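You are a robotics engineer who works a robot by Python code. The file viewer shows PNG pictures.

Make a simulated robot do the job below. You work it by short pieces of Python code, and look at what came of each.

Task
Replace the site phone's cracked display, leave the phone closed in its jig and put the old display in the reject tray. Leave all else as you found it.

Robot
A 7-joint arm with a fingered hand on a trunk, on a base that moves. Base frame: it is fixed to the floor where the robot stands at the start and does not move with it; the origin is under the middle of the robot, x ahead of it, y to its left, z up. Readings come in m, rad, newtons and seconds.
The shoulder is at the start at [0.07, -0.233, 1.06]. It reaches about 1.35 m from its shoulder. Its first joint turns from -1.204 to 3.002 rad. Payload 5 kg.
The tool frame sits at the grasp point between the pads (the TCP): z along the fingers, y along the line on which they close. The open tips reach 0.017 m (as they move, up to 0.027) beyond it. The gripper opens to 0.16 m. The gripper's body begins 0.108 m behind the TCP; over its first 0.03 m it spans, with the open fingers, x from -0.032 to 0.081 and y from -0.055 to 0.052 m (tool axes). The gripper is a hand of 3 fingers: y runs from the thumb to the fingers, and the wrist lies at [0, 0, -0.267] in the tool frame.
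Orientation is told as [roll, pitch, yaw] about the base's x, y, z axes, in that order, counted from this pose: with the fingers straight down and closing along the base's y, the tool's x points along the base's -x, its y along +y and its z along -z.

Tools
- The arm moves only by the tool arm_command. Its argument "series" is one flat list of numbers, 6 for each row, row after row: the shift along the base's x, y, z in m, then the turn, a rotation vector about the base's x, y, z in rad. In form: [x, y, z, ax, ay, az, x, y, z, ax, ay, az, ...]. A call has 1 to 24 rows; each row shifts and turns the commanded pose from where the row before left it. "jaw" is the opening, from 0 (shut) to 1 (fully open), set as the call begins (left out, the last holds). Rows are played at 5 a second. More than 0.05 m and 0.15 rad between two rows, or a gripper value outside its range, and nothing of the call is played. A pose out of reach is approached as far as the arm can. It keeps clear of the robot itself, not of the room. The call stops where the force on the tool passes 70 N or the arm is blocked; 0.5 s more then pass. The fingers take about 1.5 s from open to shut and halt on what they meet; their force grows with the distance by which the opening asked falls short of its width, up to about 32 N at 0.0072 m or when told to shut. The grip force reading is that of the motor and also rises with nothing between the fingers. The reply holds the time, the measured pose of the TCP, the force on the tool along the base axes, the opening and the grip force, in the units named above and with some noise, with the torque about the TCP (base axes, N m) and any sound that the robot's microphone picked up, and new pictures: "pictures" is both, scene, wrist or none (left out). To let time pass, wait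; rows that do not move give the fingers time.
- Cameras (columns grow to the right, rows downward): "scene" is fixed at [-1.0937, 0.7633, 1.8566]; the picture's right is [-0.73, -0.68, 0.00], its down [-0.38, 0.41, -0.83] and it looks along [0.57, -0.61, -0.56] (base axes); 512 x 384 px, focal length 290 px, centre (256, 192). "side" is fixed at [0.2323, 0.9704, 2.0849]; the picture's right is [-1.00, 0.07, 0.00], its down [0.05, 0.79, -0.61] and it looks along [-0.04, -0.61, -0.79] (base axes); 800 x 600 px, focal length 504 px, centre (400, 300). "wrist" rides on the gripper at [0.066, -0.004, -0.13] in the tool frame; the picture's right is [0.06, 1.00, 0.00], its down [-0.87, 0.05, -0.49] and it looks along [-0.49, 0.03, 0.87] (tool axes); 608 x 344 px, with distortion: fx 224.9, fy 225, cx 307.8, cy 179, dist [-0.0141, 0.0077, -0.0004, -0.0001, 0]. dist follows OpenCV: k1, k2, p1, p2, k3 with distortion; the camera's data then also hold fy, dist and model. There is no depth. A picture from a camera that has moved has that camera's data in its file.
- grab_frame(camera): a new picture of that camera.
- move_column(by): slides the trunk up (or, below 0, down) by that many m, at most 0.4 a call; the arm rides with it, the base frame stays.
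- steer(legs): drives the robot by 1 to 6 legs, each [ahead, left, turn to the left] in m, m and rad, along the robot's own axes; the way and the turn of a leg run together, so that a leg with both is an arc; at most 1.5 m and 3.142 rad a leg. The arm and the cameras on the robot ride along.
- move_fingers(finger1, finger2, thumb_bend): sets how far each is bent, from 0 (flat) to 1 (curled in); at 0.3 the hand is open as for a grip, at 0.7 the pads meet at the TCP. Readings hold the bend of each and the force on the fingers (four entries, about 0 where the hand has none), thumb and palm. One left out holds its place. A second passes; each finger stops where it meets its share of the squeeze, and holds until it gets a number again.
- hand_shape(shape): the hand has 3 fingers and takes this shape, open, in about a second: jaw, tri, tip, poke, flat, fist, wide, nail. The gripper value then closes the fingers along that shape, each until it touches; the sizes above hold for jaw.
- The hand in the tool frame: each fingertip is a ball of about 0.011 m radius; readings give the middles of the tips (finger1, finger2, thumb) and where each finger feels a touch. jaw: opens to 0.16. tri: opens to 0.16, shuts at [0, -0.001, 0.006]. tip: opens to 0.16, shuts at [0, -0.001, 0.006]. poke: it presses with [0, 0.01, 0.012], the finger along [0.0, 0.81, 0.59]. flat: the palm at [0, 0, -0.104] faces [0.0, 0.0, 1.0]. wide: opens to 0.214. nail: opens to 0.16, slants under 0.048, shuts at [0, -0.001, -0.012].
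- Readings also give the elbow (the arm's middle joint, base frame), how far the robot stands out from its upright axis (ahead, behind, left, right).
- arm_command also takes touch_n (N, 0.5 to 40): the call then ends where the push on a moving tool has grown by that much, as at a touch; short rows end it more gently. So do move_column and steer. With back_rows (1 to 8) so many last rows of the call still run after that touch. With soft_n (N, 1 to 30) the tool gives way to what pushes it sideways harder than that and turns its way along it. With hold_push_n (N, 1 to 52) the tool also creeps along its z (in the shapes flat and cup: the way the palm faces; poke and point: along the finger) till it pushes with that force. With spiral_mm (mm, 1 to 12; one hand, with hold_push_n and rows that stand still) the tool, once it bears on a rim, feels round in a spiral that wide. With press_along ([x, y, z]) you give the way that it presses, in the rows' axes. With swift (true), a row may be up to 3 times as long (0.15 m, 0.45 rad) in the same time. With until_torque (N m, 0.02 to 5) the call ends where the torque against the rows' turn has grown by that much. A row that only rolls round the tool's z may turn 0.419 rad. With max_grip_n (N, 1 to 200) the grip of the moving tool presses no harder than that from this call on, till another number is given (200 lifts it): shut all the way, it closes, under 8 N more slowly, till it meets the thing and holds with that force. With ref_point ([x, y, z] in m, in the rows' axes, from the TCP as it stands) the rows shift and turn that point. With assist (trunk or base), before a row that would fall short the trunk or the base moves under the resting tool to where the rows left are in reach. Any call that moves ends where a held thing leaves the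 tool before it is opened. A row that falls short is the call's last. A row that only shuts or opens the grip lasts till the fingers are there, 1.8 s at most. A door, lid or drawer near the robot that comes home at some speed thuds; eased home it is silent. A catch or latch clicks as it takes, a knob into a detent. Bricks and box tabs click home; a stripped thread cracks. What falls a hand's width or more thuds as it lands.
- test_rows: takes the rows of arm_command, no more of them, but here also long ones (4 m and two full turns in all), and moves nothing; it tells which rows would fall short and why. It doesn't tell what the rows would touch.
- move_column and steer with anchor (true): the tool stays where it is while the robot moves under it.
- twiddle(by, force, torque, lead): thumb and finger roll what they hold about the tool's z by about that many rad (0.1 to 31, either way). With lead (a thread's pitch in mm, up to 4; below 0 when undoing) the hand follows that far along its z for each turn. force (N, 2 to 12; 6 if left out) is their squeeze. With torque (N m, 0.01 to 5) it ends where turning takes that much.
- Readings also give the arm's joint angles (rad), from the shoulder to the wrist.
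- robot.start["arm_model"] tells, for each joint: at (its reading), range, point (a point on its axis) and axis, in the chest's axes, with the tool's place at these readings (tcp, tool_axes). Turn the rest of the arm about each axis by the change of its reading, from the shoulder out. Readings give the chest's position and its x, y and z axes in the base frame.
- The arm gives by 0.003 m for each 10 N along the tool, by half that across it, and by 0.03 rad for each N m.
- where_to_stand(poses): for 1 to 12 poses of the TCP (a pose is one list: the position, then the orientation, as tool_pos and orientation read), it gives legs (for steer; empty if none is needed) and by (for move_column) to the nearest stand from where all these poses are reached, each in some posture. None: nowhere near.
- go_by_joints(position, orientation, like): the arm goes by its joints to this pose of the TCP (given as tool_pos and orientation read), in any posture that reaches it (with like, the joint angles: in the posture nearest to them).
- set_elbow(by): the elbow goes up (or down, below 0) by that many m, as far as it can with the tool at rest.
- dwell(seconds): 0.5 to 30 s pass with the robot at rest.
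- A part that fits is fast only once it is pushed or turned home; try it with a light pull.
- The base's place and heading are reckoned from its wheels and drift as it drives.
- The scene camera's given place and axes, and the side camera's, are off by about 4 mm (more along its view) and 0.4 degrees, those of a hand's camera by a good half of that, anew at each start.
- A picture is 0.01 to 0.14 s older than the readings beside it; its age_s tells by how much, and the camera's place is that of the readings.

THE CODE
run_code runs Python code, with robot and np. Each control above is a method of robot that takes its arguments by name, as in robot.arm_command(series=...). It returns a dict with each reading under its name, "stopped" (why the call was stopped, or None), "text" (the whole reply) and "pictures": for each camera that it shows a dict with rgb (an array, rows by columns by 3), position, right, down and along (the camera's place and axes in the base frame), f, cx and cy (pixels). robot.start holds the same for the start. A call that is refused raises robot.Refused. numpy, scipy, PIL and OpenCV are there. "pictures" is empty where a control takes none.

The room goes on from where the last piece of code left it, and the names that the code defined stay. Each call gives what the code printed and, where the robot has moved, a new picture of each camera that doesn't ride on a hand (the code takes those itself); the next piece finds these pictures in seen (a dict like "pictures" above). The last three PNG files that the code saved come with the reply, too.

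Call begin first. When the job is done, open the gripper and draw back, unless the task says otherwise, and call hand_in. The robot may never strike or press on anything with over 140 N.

Request:
begin()

```text
The code runs in /workdir/runs/start0.
time_s: 0.0
tool_pos: [0.4694, 0.3526, 1.099]
orientation: [0.002, 0.001, 0.0]
contact_force: [-1.2, 0.2, -0.3]
moment: [0.03, 0.01, 0.0]
opening: 0.16
grasp_force: 0.0
shape: jaw
bend: [0.3, 0.3, 0.3]
finger forces: [0.0, 0.0, 0.1, 0.0, 0.0, 0.1]
fingertips: [[0.0157, 0.0903, 0.0065], [-0.0143, 0.09, 0.0074], [0.0006, -0.0925, 0.0057]]
joint angles: [2.349, -0.197, -1.497, 1.564, -1.461, 0.759, 1.834]
elbow: [0.4551, -0.0895, 1.4451]
trunk travel left (down, up): [-0.45, 0.49]
robot x, y, heading: [0.0037, -0.0009, -0.004]
stands out: [0.552, 0.28, 0.455, 0.315]
chest position: [0.0044, -0.0005, 1.0602]
chest axes: [[1.0, 0.0, -0.0035], [0.0, 1.0, 0.0001], [0.0035, -0.0001, 1.0]]
at 0 s; pictures: scene, side
```

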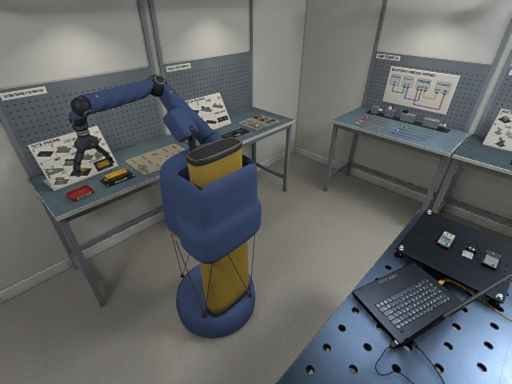

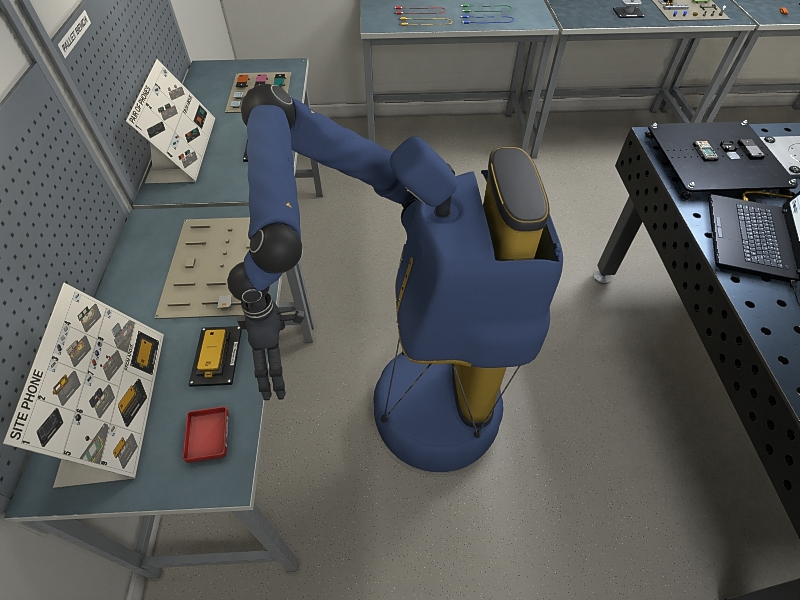

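```python
from PIL import Image
import json
print(robot.start.keys())
for k,v in robot.start.items():
    if k not in('pictures','text'): print(k,v)
r=robot.grab_frame(camera='wrist')
p=r['pictures']['wrist']
print({k:v for k,v in p.items() if k!='rgb'})
Image.fromarray(p['rgb']).resize((1216,688),Image.LANCZOS).save('w.png')
s=robot.start['pictures']['side']['rgb']
Image.fromarray(s[180:520,0:340]).resize((1360,1360),Image.LANCZOS).save('s.png')
```

```text
dict_keys(['stopped', 'text', 'time_s', 'tool_pos', 'orientation', 'contact_force', 'moment', 'opening', 'grasp_force', 'shape', 'bend', 'finger forces', 'fingertips', 'joint angles', 'elbow', 'trunk travel left (down, up)', 'robot x, y, heading', 'stands out', 'chest position', 'chest axes', 'pictures', 'arm_model'])
stopped None
time_s 0.0
tool_pos [0.4694, 0.3526, 1.099]
orientation [0.002, 0.001, 0.0]
contact_force [-1.2, 0.2, -0.3]
moment [0.03, 0.01, 0.0]
opening 0.16
grasp_force 0.0
shape jaw
bend [0.3, 0.3, 0.3]
finger forces [0.0, 0.0, 0.1, 0.0, 0.0, 0.1]
fingertips [[0.0157, 0.0903, 0.0065], [-0.0143, 0.09, 0.0074], [0.0006, -0.0925, 0.0057]]
joint angles [2.349, -0.197, -1.497, 1.564, -1.461, 0.759, 1.834]
elbow [0.4551, -0.0895, 1.4451]
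trunk travel left (down, up) [-0.45, 0.49]
robot x, y, heading [0.0037, -0.0009, -0.004]
stands out [0.552, 0.28, 0.455, 0.315]
chest position [0.0044, -0.0005, 1.0602]
chest axes [[1.0, 0.0, -0.0035], [0.0, 1.0, 0.0001], [0.0035, -0.0001, 1.0]]
arm_model {'at': [2.34974, -0.19652, -1.49767, 1.56451, -1.46049, 0.75852, 1.83417], 'range': [[-1.15192, 2.96706], [-0.40143, 2.56563], [-2.56563, 2.56563], [0.03491, 2.51327], [-1.46608, 1.46608], [-2.00713, 2.00713], [-3.00197, 3.00197]], 'point': [[0.0663, -0.1452, 0.0008], [0.0663, -0.2331, 0.0008], [0.1835, -0.2002, 0.1173], [0.4498, -0.0866, 0.3859], [0.3974, 0.336, 0.3775], [0.4604, 0.3528, 0.3095], [0.4607, 0.3528, 0.2545]], 'axis': [[0.0, -1.0, 0.0001], [0.705, 0.0, -0.7092], [0.6955, 0.1953, 0.6914], [-0.693, -0.0716, 0.7174], [0.6967, 0.1891, 0.692], [-0.2604, 0.9655, -0.0017], [0.0058, -0.0002, -1.0]], 'slides': [False, False, False, False, False, False, False], 'tcp': [0.462, 0.3528, 0.0428], 'tool_axes': [[-1.0, -0.0001, -0.0058], [-0.0001, 1.0, -0.0002], [0.0058, -0.0002, -1.0]]}
{'position': array([0.4028, 0.3495, 1.2306]), 'right': array([-0.0618,  0.9981,  0.0011]), 'down': array([0.8698, 0.0534, 0.4904]), 'along': array([ 0.4894,  0.0313, -0.8715]), 'f': 224.9, 'cx': 307.8, 'cy': 179.0, 'fy': 225.0, 'dist': array([-0.0141,  0.0077, -0.0004, -0.0001,  0.    ]), 'model': 'radial', 'age_s': 0.042}
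at 0 s; pictures: w.png, s.png
```

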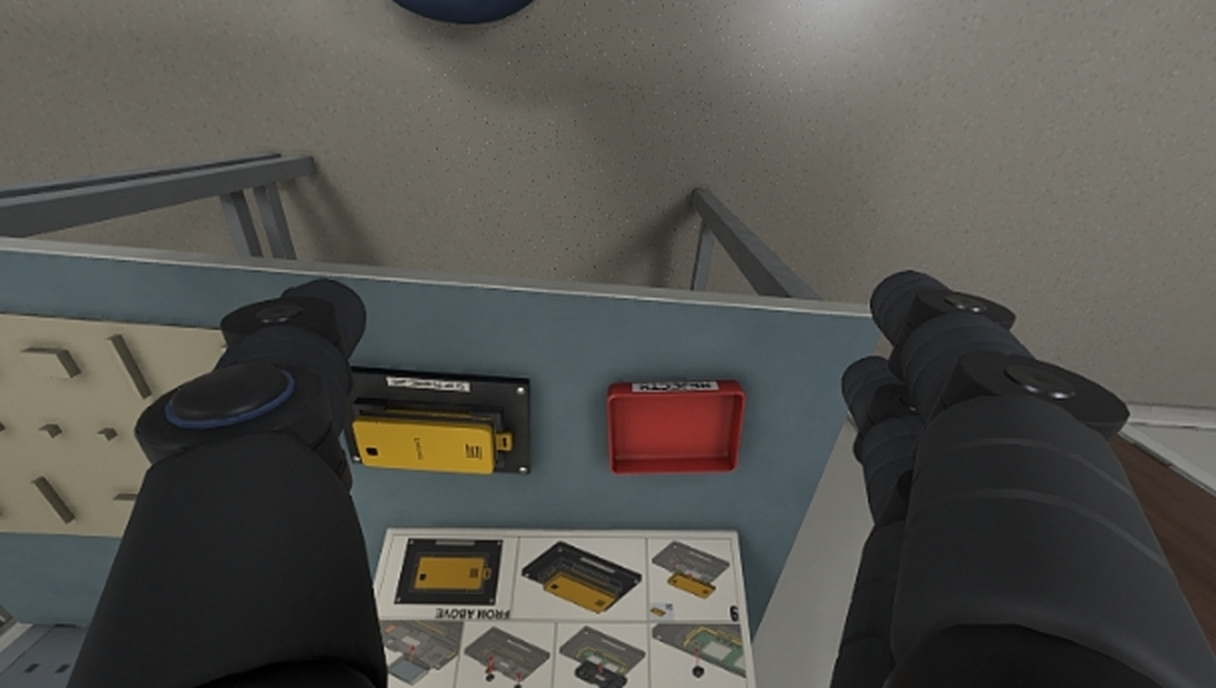

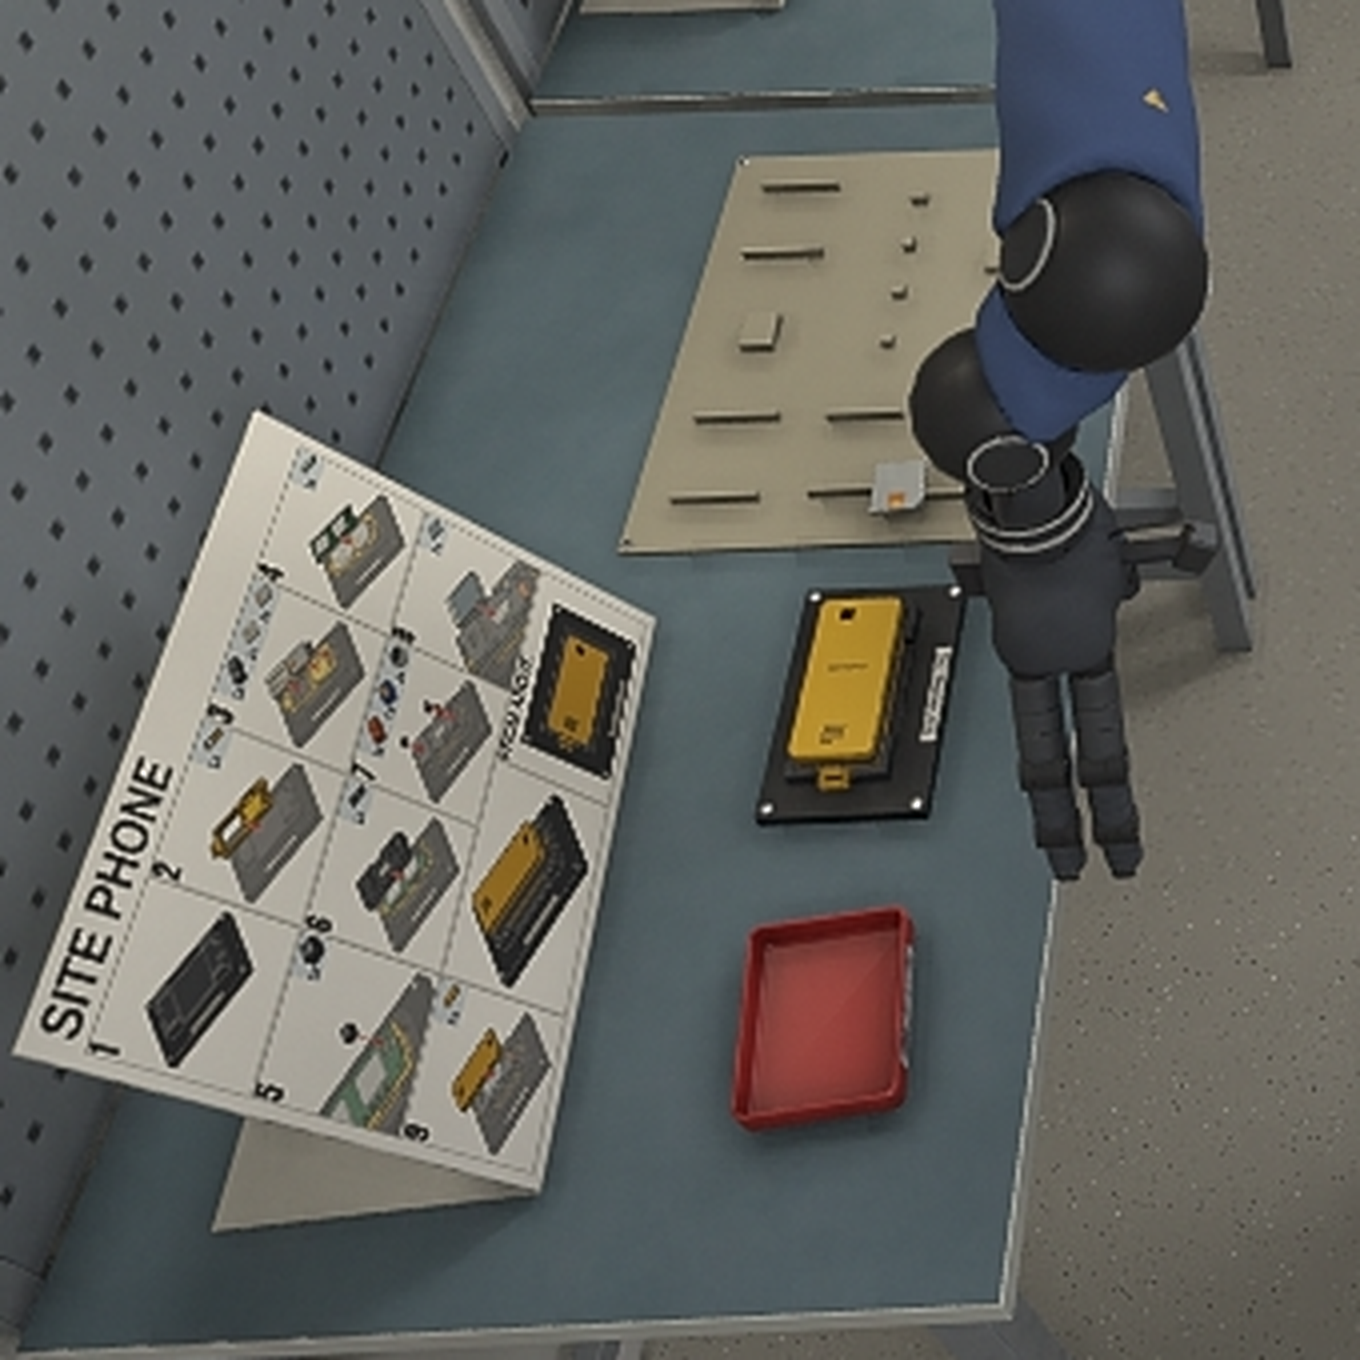

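```python
import cv2
from scipy.spatial.transform import Rotation as Rot
np.set_printoptions(precision=4,suppress=True,linewidth=150)
R0=np.diag([-1.,1,-1])
def Rof(o): return Rot.from_euler('xyz',o).as_matrix()@R0
def oof(R): return Rot.from_matrix(R@R0.T).as_euler('xyz')
def ray(p,u,v):
    if 'dist' in p and p['dist'] is not None:
        K=np.array([[p['f'],0,p['cx']],[0,p['fy'],p['cy']],[0,0,1]])
        x,y=cv2.undistortPoints(np.array([[[u,v]]],float),K,np.array(p['dist'],float))[0,0]
    else: x,y=(u-p['cx'])/p['f'],(v-p['cy'])/p['f']
    d=x*np.array(p['right'])+y*np.array(p['down'])+np.array(p['along'])
    return np.array(p['position']),d/np.linalg.norm(d)
def onz(p,u,v,z):
    o,d=ray(p,u,v); return o+d*(z-o[2])/d[2]
def proj(p,X):
    X=np.atleast_2d(np.array(X,float))-np.array(p['position'])
    c=np.stack([X@np.array(p['right']),X@np.array(p['down']),X@np.array(p['along'])],1)
    x=c[:,0]/c[:,2];y=c[:,1]/c[:,2]
    if 'dist' in p and p['dist'] is not None:
        k1,k2,p1,p2,k3=p['dist'];r2=x*x+y*y;g=1+k1*r2+k2*r2*r2+k3*r2**3
        x,y=x*g+2*p1*x*y+p2*(r2+2*x*x),y*g+p1*(r2+2*y*y)+2*p2*x*y
        return np.stack([p['f']*x+p['cx'],p['fy']*y+p['cy']],1)
    return np.stack([p['f']*x+p['cx'],p['f']*y+p['cy']],1)
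def tri(obs):
    A=np.zeros((3,3));b=np.zeros(3);rs=[]
    for p,u,v in obs:
        o,d=ray(p,u,v);M=np.eye(3)-np.outer(d,d);A+=M;b+=M@o;rs.append((o,M))
    X=np.linalg.solve(A,b)
    return X,[round(float(np.linalg.norm(M@(X-o))),4) for o,M in rs]
w0=p; s0=robot.start['pictures']['side']
def S(u,v): return (s0,u/4-0.375,180+v/4-0.375)
def W(u,v): return (w0,u/2-.25,v/2-.25)
print('jig screw',tri([S(767,808),W(523,470)]))
print('jig screw',tri([S(917,804),W(521,390)]))
print('tray',tri([S(735,1120),W(737,472)]))
print('board bottom',tri([S(540,1190),W(738,531)]))
print('board bottom',tri([S(655,620),W(385,529)]))
for uv in [(622,550),(742,158),(897,487),(1010,1310),(15,1355)]:
    print(uv,onz(*S(*uv),0.8))
```

```text
jig screw (array([0.757 , 0.2693, 0.8609]), [0.0002, 0.0002])
jig screw (array([0.657 , 0.2697, 0.8542]), [0.001, 0.001])
tray (array([0.7272, 0.4958, 0.8816]), [0.0007, 0.0007])
board bottom (array([0.8438, 0.5243, 0.8601]), [0.0022, 0.0022])
board bottom (array([0.8746, 0.0954, 0.8494]), [0.0031, 0.0031])
(622, 550) [ 0.9397 -0.0044  0.8   ]
(742, 158) [ 0.9324 -0.4498  0.8   ]
(897, 487) [ 0.7333 -0.0535  0.8   ]
(1010, 1310) [0.5703 0.594  0.8   ]
(15, 1355) [1.1669 0.5809 0.8   ]
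at 0 s; pictures: none, as the robot has not moved
```

```python
c0=robot.start['pictures']['scene']
print(tri([S(15,1055),(c0,27,146)]),tri([S(258,410),(c0,97,125)]))
last=robot.start
def upd(r):
    global last; last=r; return r
def pose(): return np.array(last['tool_pos']),Rof(last['orientation'])
def brief(r):
    print('t',r['time_s'],'pos',r['tool_pos'],'ori',r['orientation'],'F',r['contact_force'],'M',r['moment'],'open',r['opening'],'gf',r['grasp_force'],'stop',r['stopped'])
def rows_to(P,R,P0,Rs,step=0.04,astep=0.12):
    d=np.array(P)-P0; rv=Rot.from_matrix(R@Rs.T).as_rotvec()
    n=max(1,int(np.ceil(max(np.linalg.norm(d)/step,np.linalg.norm(rv)/astep))))
    return [list(d/n)+list(rv/n)]*n
P,R=pose()
rows=rows_to([0.72,0.31,1.08],Rof([0,-0.52,0]),P,R)
print(robot.test_rows(series=sum(rows,[]))['text'])
print(robot.where_to_stand(poses=[[0.70,0.18,0.87,0,0,0],[0.70,0.18,0.87,0,0,1.57],[0.7,0.43,0.87,0,0,1.57],[0.8,-0.35,0.87,0,0,1.57],[0.6,-0.35,0.87,0,0,1.57],[0.6,-0.35,0.87,0,0,0]])['text'])
print(robot.where_to_stand(poses=[[0.70,0.18,0.87,0,0,0],[0.70,0.18,0.87,0,0,-1.57],[0.7,0.43,0.87,0,0,-1.57],[0.8,-0.35,0.87,0,0,-1.57],[0.6,-0.35,0.87,0,0,-1.57],[0.6,-0.35,0.87,0,0,0]])['text'])
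```

```text
(array([0.9932, 0.5287, 1.1217]), [0.0044, 0.0044]) (array([1.0144, 0.1077, 1.1259]), [0.0087, 0.0087])
every row is in reach
fingertips at the last pose, as now bent (base frame): [[0.71, 0.4, 1.067], [0.736, 0.4, 1.082], [0.722, 0.218, 1.076]]
legs: [[0.0, 0.075, 0.0]]
by: 0.0
legs: [[0.0, 0.0, 0.262]]
by: 0.0
at 0 s; pictures: scene, side
```

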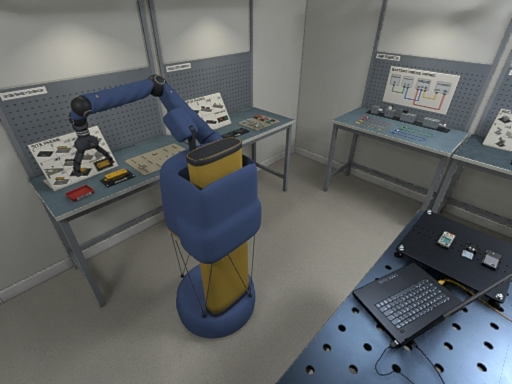

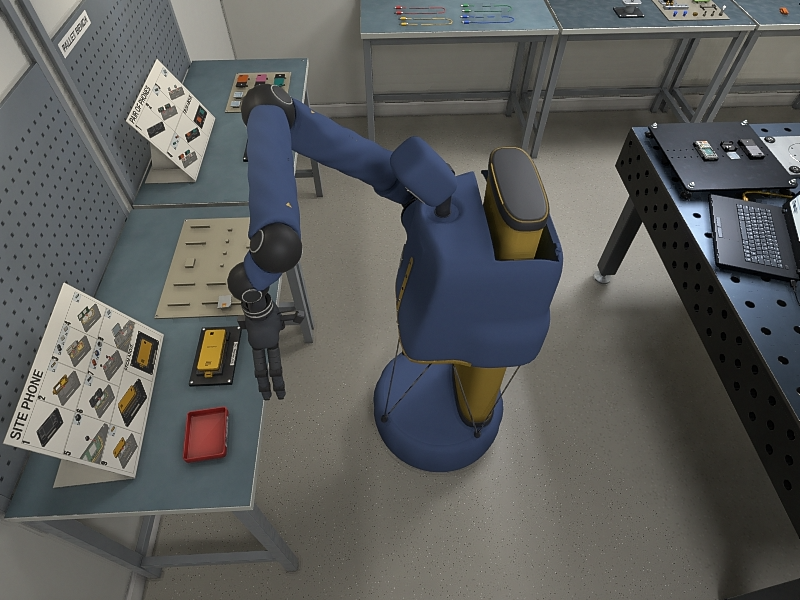

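```python
cmdP,cmdR=pose()
def arm(rows,**k):
    r=upd(robot.arm_command(series=[float(x) for x in sum([list(a) for a in rows],[])],**k)); return r
def goto(P,o=None,step=0.04,astep=0.12,v=True,**k):
    P0,Rs=pose()
    R=Rs if o is None else (Rof(o) if np.ndim(o)==1 else o)
    rows=rows_to(P,R,P0,Rs,step,astep)
    while rows:
        r=arm(rows[:24],**k); rows=rows[24:]
        if r['stopped']: break
    if v: brief(r)
    return r
def grab(n=1):
    ps=[robot.grab_frame(camera='wrist')['pictures']['wrist'] for i in range(n)]
    p=dict(ps[-1]); p['rgb']=np.mean([q['rgb'] for q in ps],0).round().astype(np.uint8)
    for k in('position','right','down','along'): p[k]=np.mean([q[k] for q in ps],0)
    return p
def show(p,name='w.png',box=None,s=2,flip=False):
    im=Image.fromarray(p['rgb'])
    if box: im=im.crop(box)
    im=im.resize((im.width*s,im.height*s),Image.LANCZOS)
    if flip: im=im.rotate(180)
    im.save(name)
upd(robot.hand_shape(shape='wide'))
r=goto([0.80,0.31,1.045],[0,-0.52,0])
print(r['text'])
b0=grab(3); show(b0,s=3,flip=True)
```

```text
t 3.9 pos [0.8008, 0.3091, 1.0458] ori [-0.003, -0.514, 0.0] F [0.2, -0.5, -0.6] M [0.0, 0.02, 0.0] open 0.2124 gf 0.1 stop None
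time_s: 3.9
tool_pos: [0.8008, 0.3091, 1.0458]
orientation: [-0.003, -0.514, 0.0]
contact_force: [0.2, -0.5, -0.6]
moment: [0.0, 0.02, 0.0]
opening: 0.2124
grasp_force: 0.1
shape: wide
bend: [0.09, 0.09, 0.0]
finger forces: [0.0, 0.0, 0.1, 0.0, 0.0, 0.0]
fingertips: [[0.0154, 0.1168, -0.0109], [-0.0149, 0.1166, -0.0111], [-0.0002, -0.119, -0.0157]]
joint angles: [2.384, -0.213, -1.995, 1.417, -1.134, 0.356, 1.646]
elbow: [0.4548, -0.0808, 1.4439]
joints allow a turn about the tool's z of: [1.396, -0.698]
trunk travel left (down, up): [-0.45, 0.49]
robot x, y, heading: [0.0037, -0.0009, -0.004]
stands out: [0.824, 0.28, 0.44, 0.315]
chest position: [0.0036, 0.0004, 1.0594]
chest axes: [[1.0, 0.0, -0.0041], [0.0, 1.0, 0.0002], [0.0041, -0.0002, 1.0]]
at 4 s; pictures: scene, side, w.png
```

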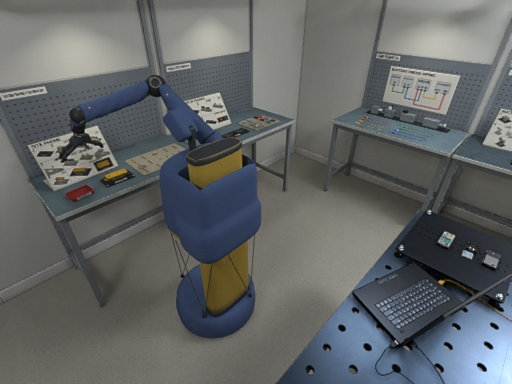

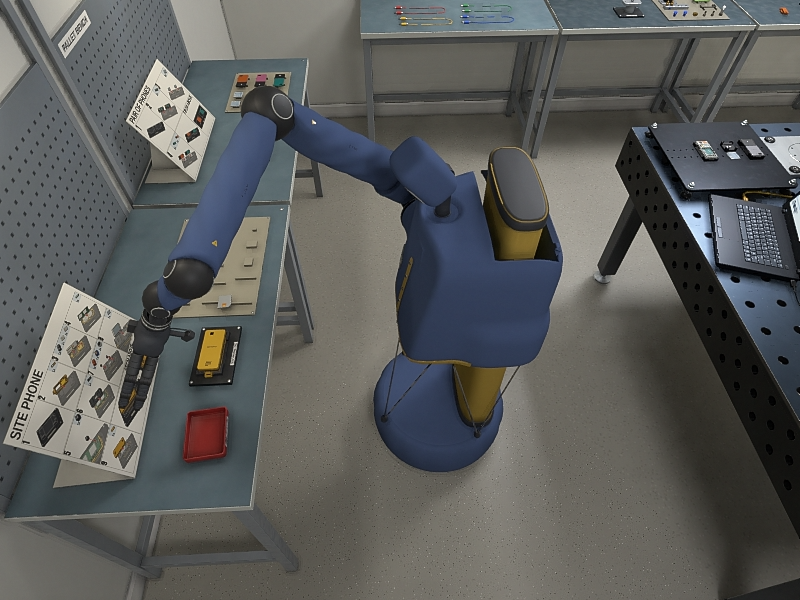

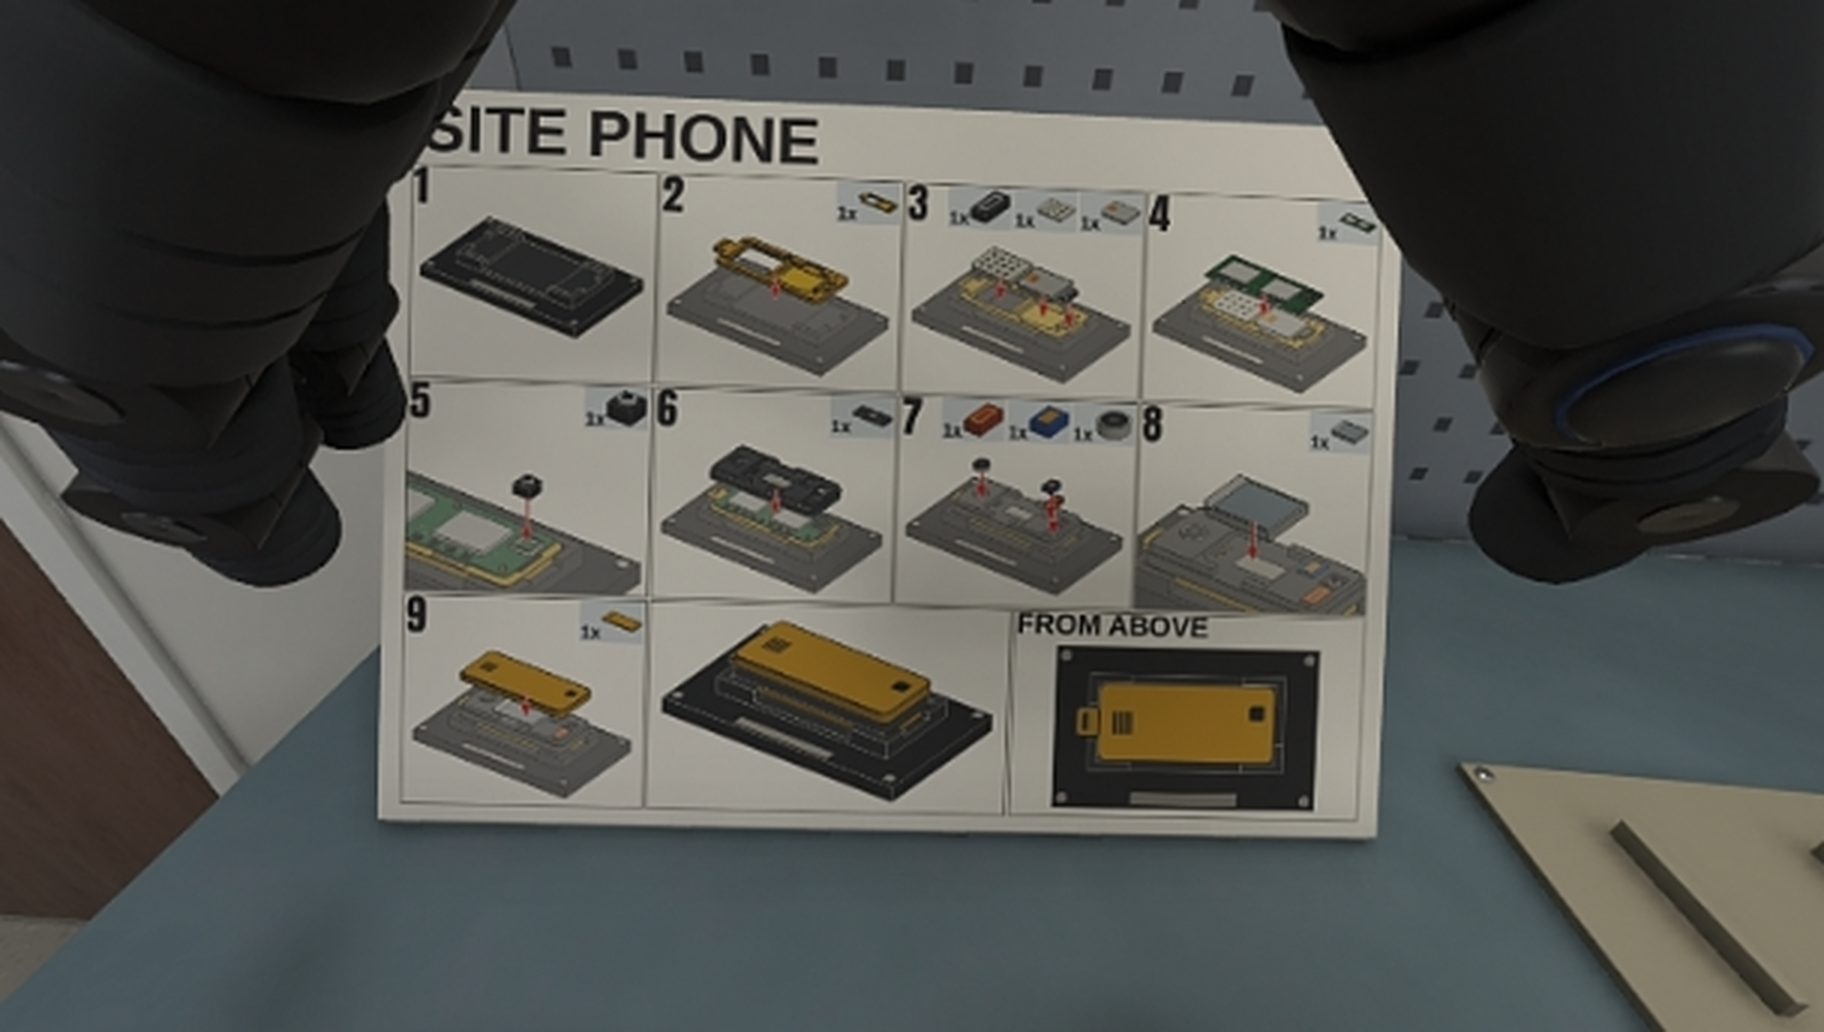

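```python
def F3(p,u,v): return (p,(1824-u)/3-.5,(1032-v)/3-.5)
print(tri([S(540,1190),F3(b0,380,820)]),tri([S(655,620),F3(b0,1375,836)]))
r=goto([0.86,0.31,1.04],[0,-0.52,0])
b1=grab(3); show(b1,s=3,flip=True)
```

```text
(array([0.8418, 0.523 , 0.858 ]), [0.0045, 0.0045]) (array([0.8953, 0.0656, 0.807 ]), [0.0033, 0.0033])
t 4.7 pos [0.8607, 0.311, 1.0395] ori [-0.002, -0.524, 0.0] F [-0.2, 0.0, -0.4] M [0.02, 0.03, -0.01] open 0.2124 gf 0.0 stop None
at 5 s; pictures: scene, side, w.png
```

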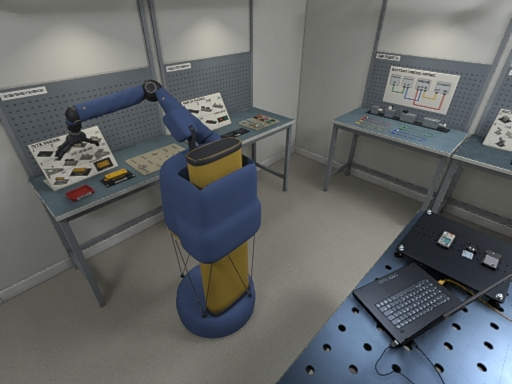

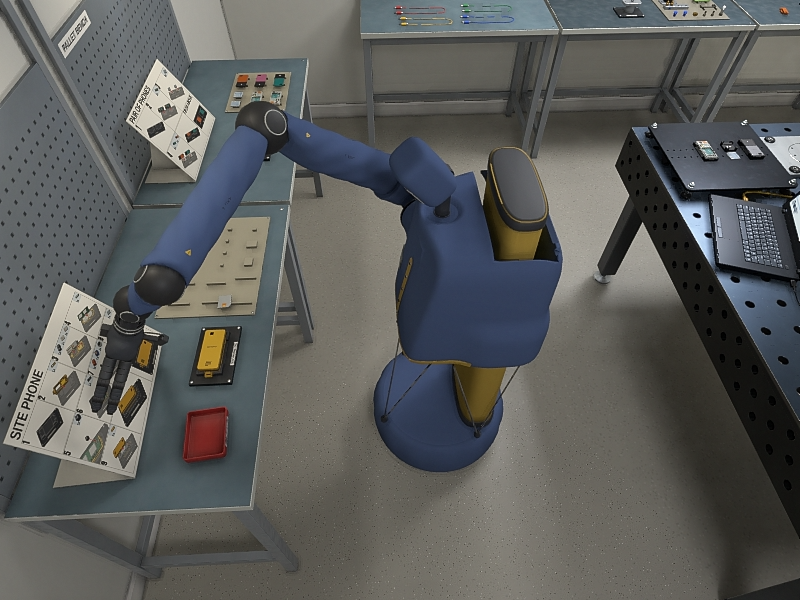

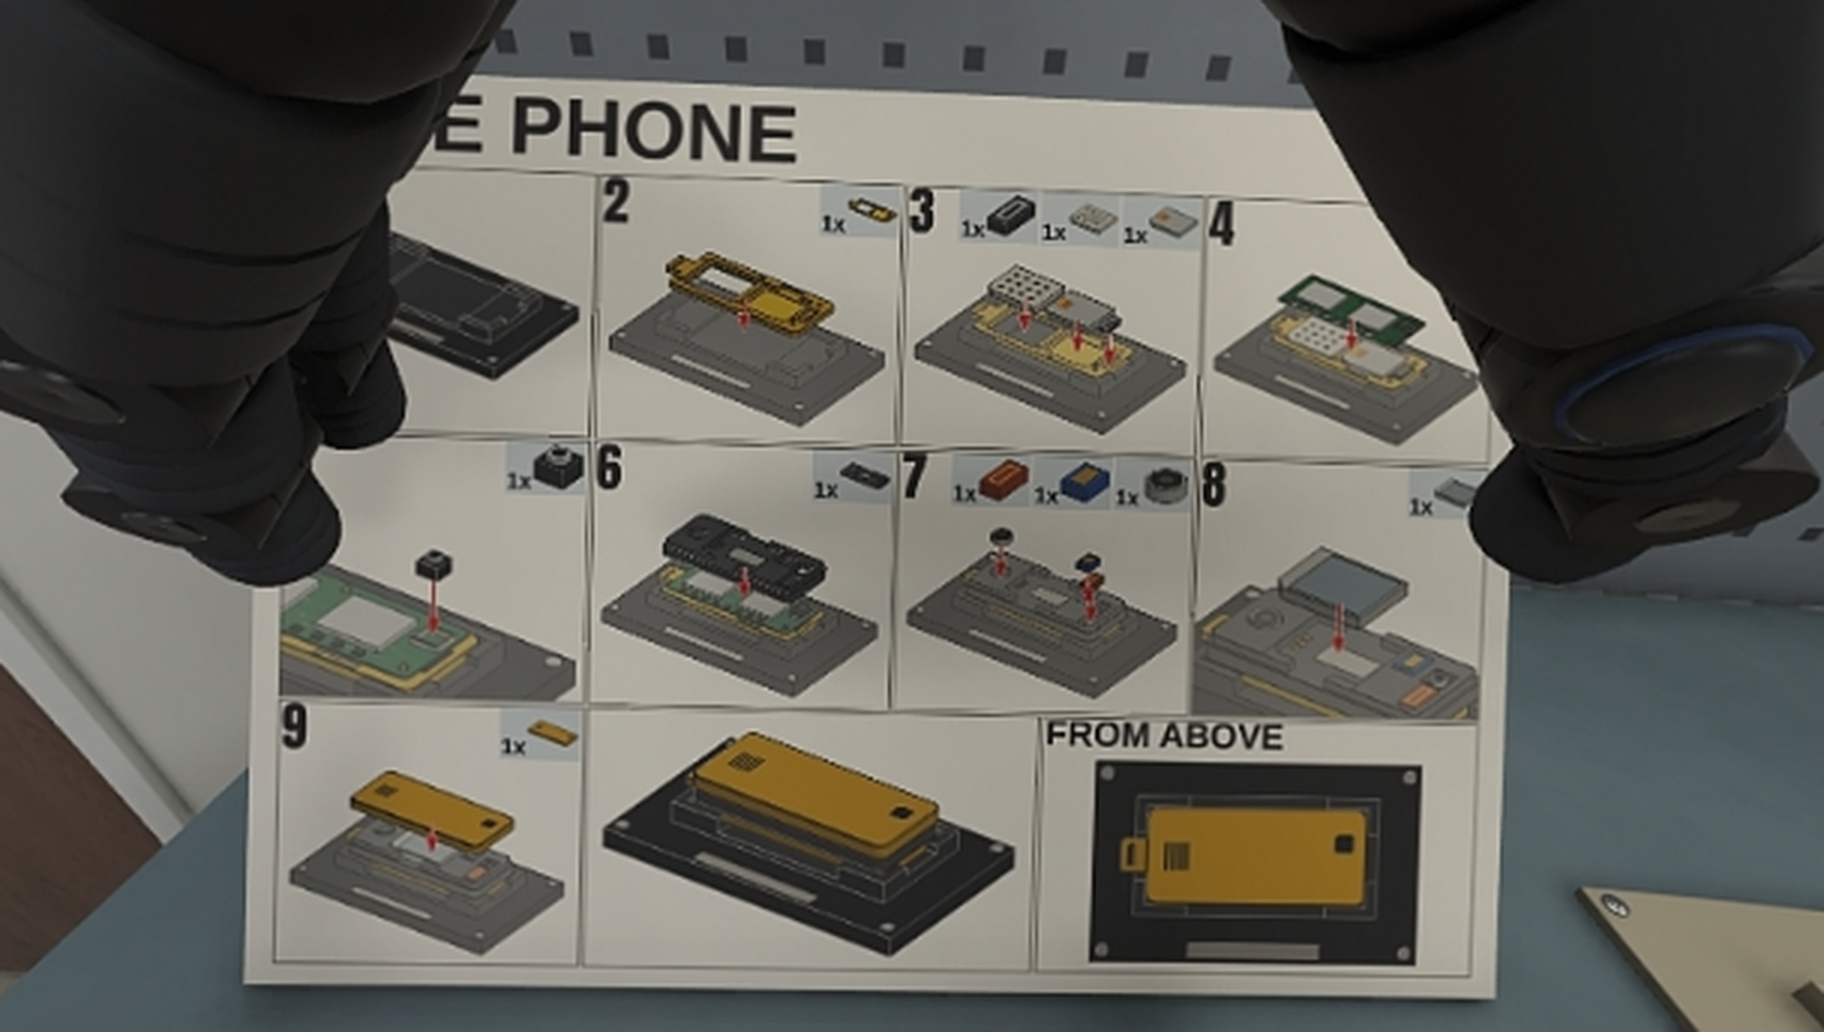

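```python
print(tri([W(738,531),F3(b1,244,984)]),tri([W(385,529),F3(b1,1495,997)]))
frames=[]
for P in [(0.875,0.31,1.04),(0.877,0.325,1.047),(0.88,0.34,1.052),(0.885,0.32,1.06),(0.888,0.30,1.066),(0.885,0.28,1.058),(0.88,0.265,1.05),(0.875,0.28,1.04),(0.87,0.295,1.03),(0.868,0.315,1.025)]:
    r=goto(P,[0,-0.52,0],v=False)
    if r['stopped'] or np.linalg.norm(r['contact_force'])>4: brief(r);break
    frames.append(grab(1))
def undist(p,s=1):
    K=np.array([[p['f'],0,p['cx']],[0,p['fy'],p['cy']],[0,0,1]])
    return cv2.undistort(p['rgb'],K,np.array(p['dist'],float))
def superres(frames,box,s=6,ref=0):
    x0,y0,x1,y1=box
    ims=[f['rgb'].astype(np.float32) for f in frames]
    gr=[cv2.cvtColor(f['rgb'],cv2.COLOR_RGB2GRAY) for f in frames]
    sift=cv2.SIFT_create()
    big=[cv2.resize(g,None,fx=3,fy=3,interpolation=cv2.INTER_CUBIC) for g in gr]
    m=np.zeros_like(big[0]);m[3*y0:3*y1,3*x0:3*x1]=255
    k0,d0=sift.detectAndCompute(big[ref],m)
    acc=0;n=0
    T=np.array([[1/s,0,x0+.5/s-.5],[0,1/s,y0+.5/s-.5],[0,0,1]])
    S3=np.array([[3,0,1],[0,3,1],[0,0,1.]])
    for i in range(len(frames)):
        k,d=sift.detectAndCompute(big[i],None)
        ms=[a for a,b in cv2.BFMatcher().knnMatch(d0,d,k=2) if a.distance<.7*b.distance]
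        if len(ms)<8: continue
        H,_=cv2.findHomography(np.float32([k0[a.queryIdx].pt for a in ms]),np.float32([k[a.trainIdx].pt for a in ms]),cv2.RANSAC,1.5)
        H=np.linalg.inv(S3)@H@S3
        w=cv2.warpPerspective(ims[i],H@T,((x1-x0)*s,(y1-y0)*s),flags=cv2.INTER_LANCZOS4|cv2.WARP_INVERSE_MAP)
        acc=acc+w;n+=1
    a=acc/n
    a=a+1.2*(a-cv2.GaussianBlur(a,(0,0),s*0.6))
    return np.clip(a*1.2,0,255).astype(np.uint8),n
show(frames[0],s=3,flip=True)
a,n=superres(frames,(185,190,420,300),s=8);print(n)
Image.fromarray(a).rotate(180).save('a.png')
a,n=superres(frames,(100,95,420,200),s=6);print(n)
Image.fromarray(a).rotate(180).save('b.png')
```

```text
(array([0.8363, 0.5221, 0.8624]), [0.0018, 0.0018]) (array([0.8578, 0.103 , 0.8639]), [0.0013, 0.0013])
10
10
at 12 s; pictures: scene, side, w.png, a.png, b.png
```

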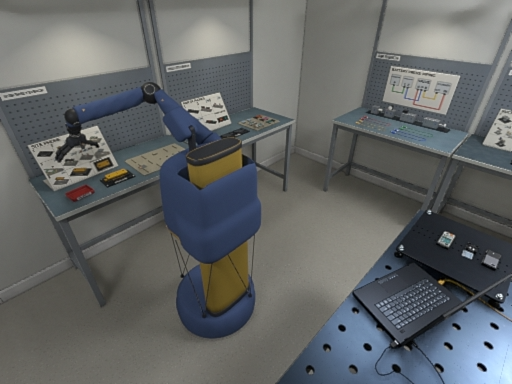

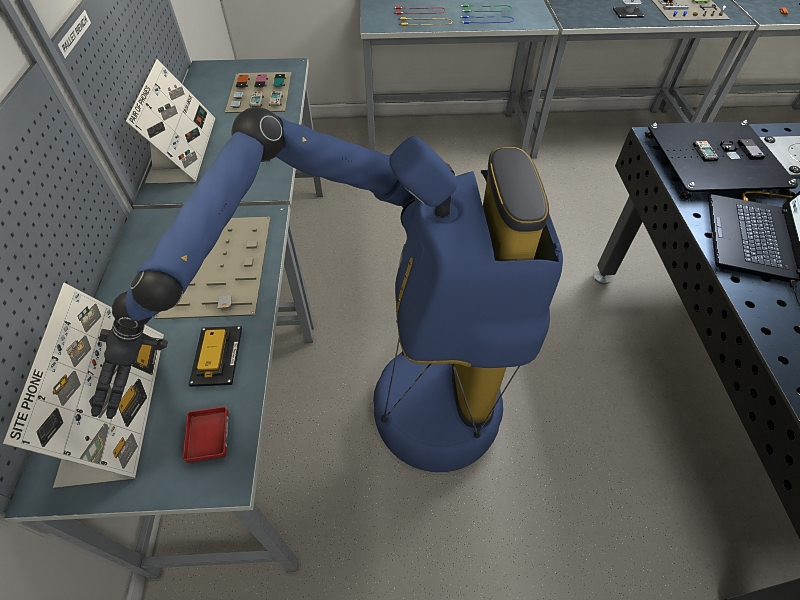

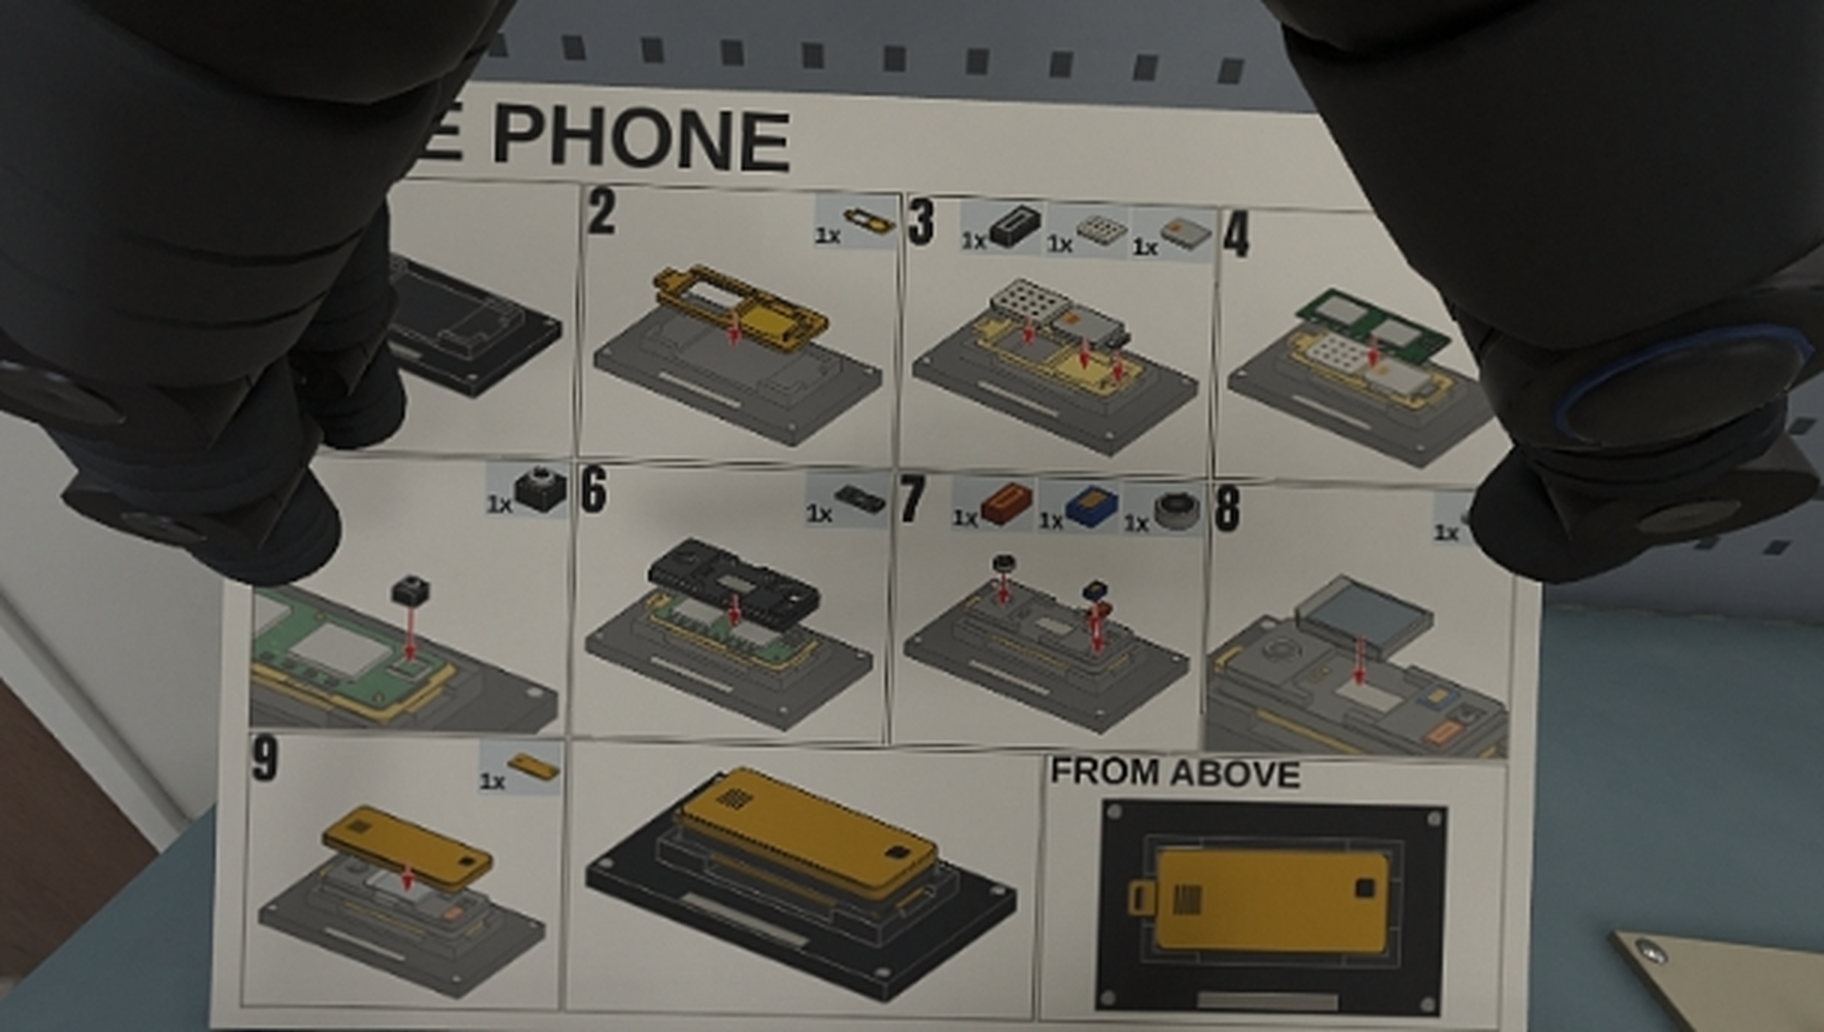

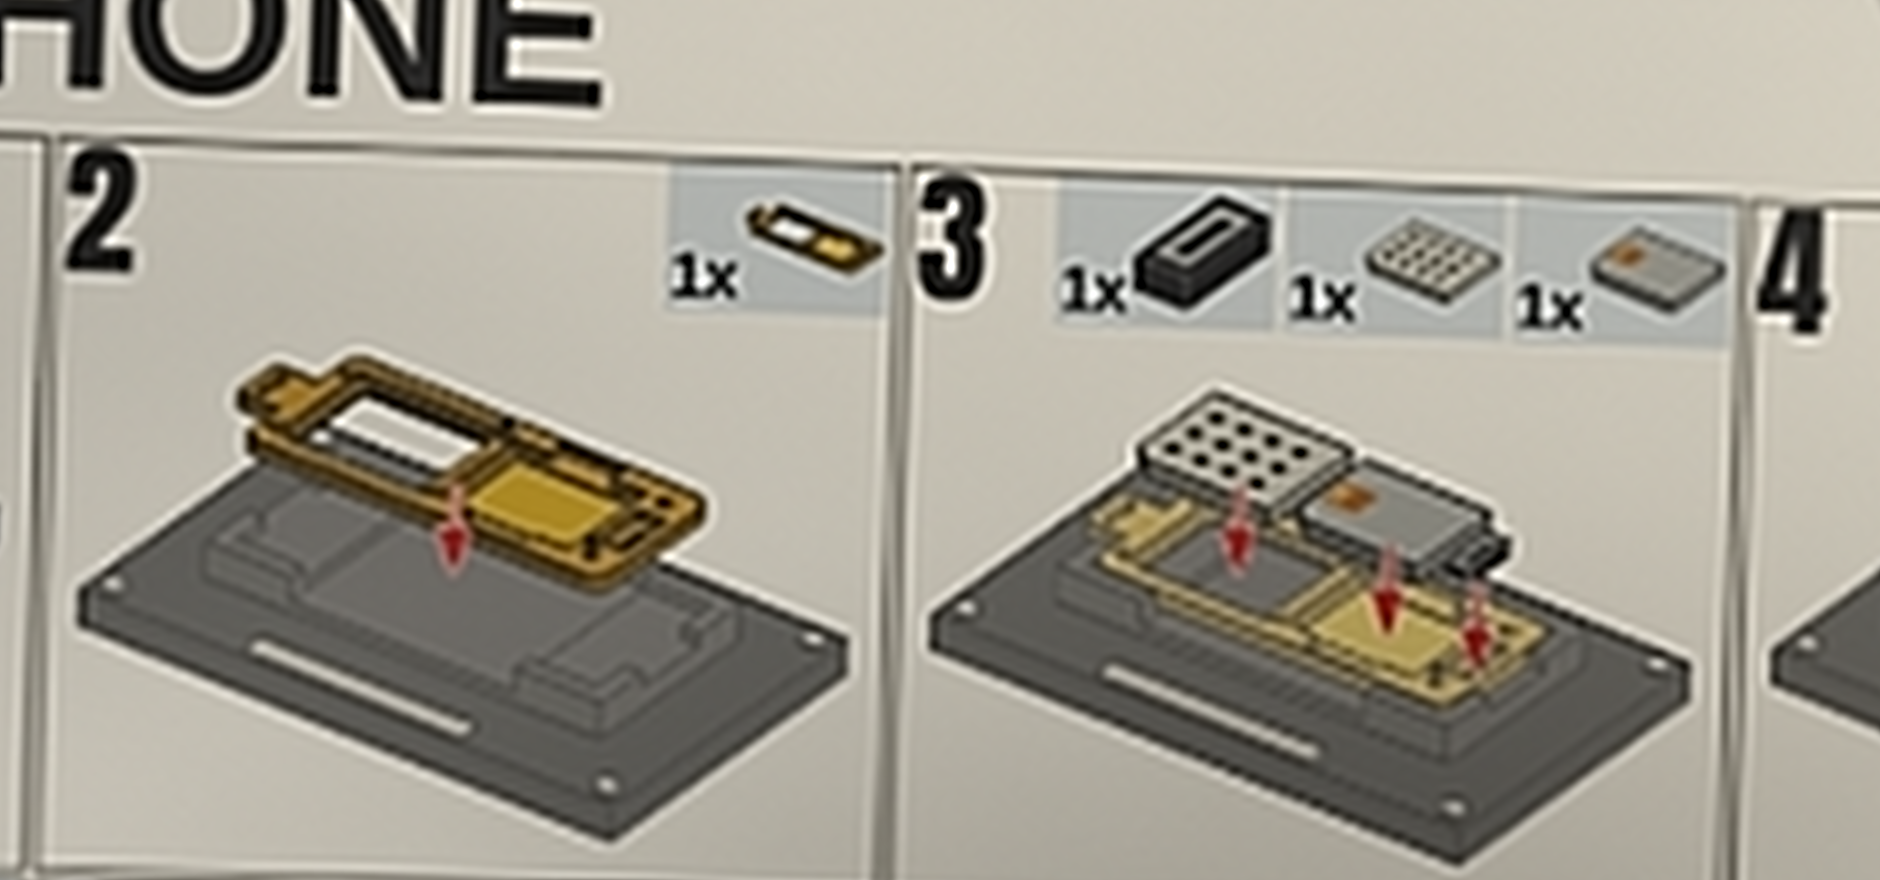

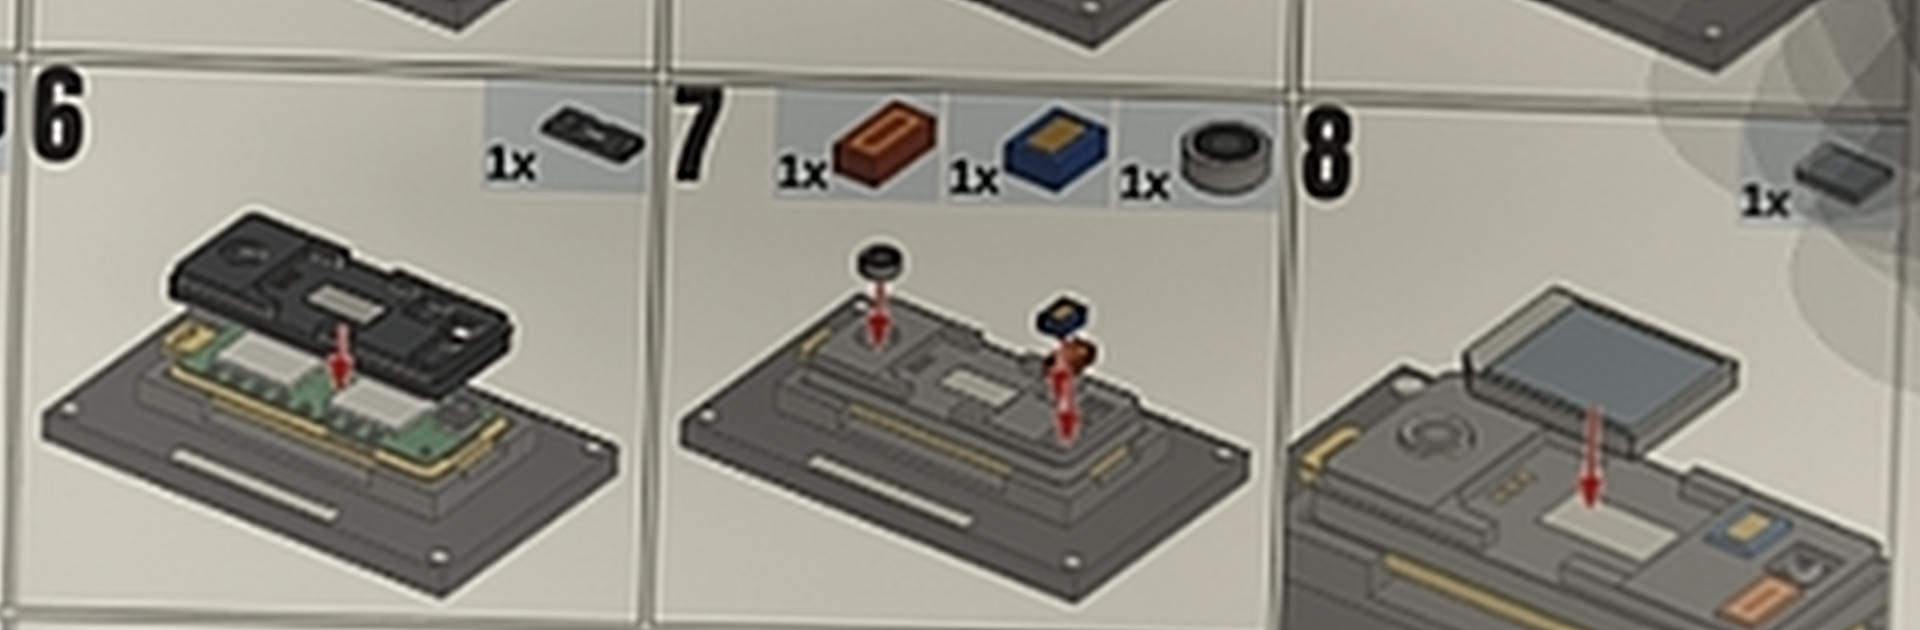

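```python
goto([0.78,0.28,1.06],[0,-0.3,0])
goto([0.70,0.19,0.96],[0,0.2,0])
p1=grab(3); show(p1,'a.png',s=3,flip=True)
goto([0.70,-0.03,1.0],[0,0.3,0])
p2=grab(3); show(p2,'b.png',s=3,flip=True)
goto([0.68,-0.2,1.03],[0,0.4,0])
p3=grab(3); show(p3,'c.png',s=3,flip=True)
```

```text
t 13.1 pos [0.7813, 0.2803, 1.06] ori [0.0, -0.298, 0.006] F [-0.5, 0.4, -0.7] M [-0.03, -0.02, 0.02] open 0.2124 gf 0.0 stop None
t 15.1 pos [0.6992, 0.1887, 0.9606] ori [-0.002, 0.198, -0.003] F [-0.5, -0.6, -0.2] M [0.0, -0.03, -0.02] open 0.2124 gf 0.0 stop None
t 17.4 pos [0.7003, -0.0304, 0.9993] ori [0.001, 0.295, -0.006] F [-0.2, -0.1, -0.1] M [-0.04, -0.01, -0.02] open 0.2124 gf 0.1 stop None
t 19.1 pos [0.6803, -0.1995, 1.031] ori [0.001, 0.409, 0.003] F [0.3, 0.8, -1.1] M [0.0, 0.01, 0.0] open 0.2124 gf 0.1 stop None
at 19 s; pictures: scene, side, a.png, b.png, c.png
```

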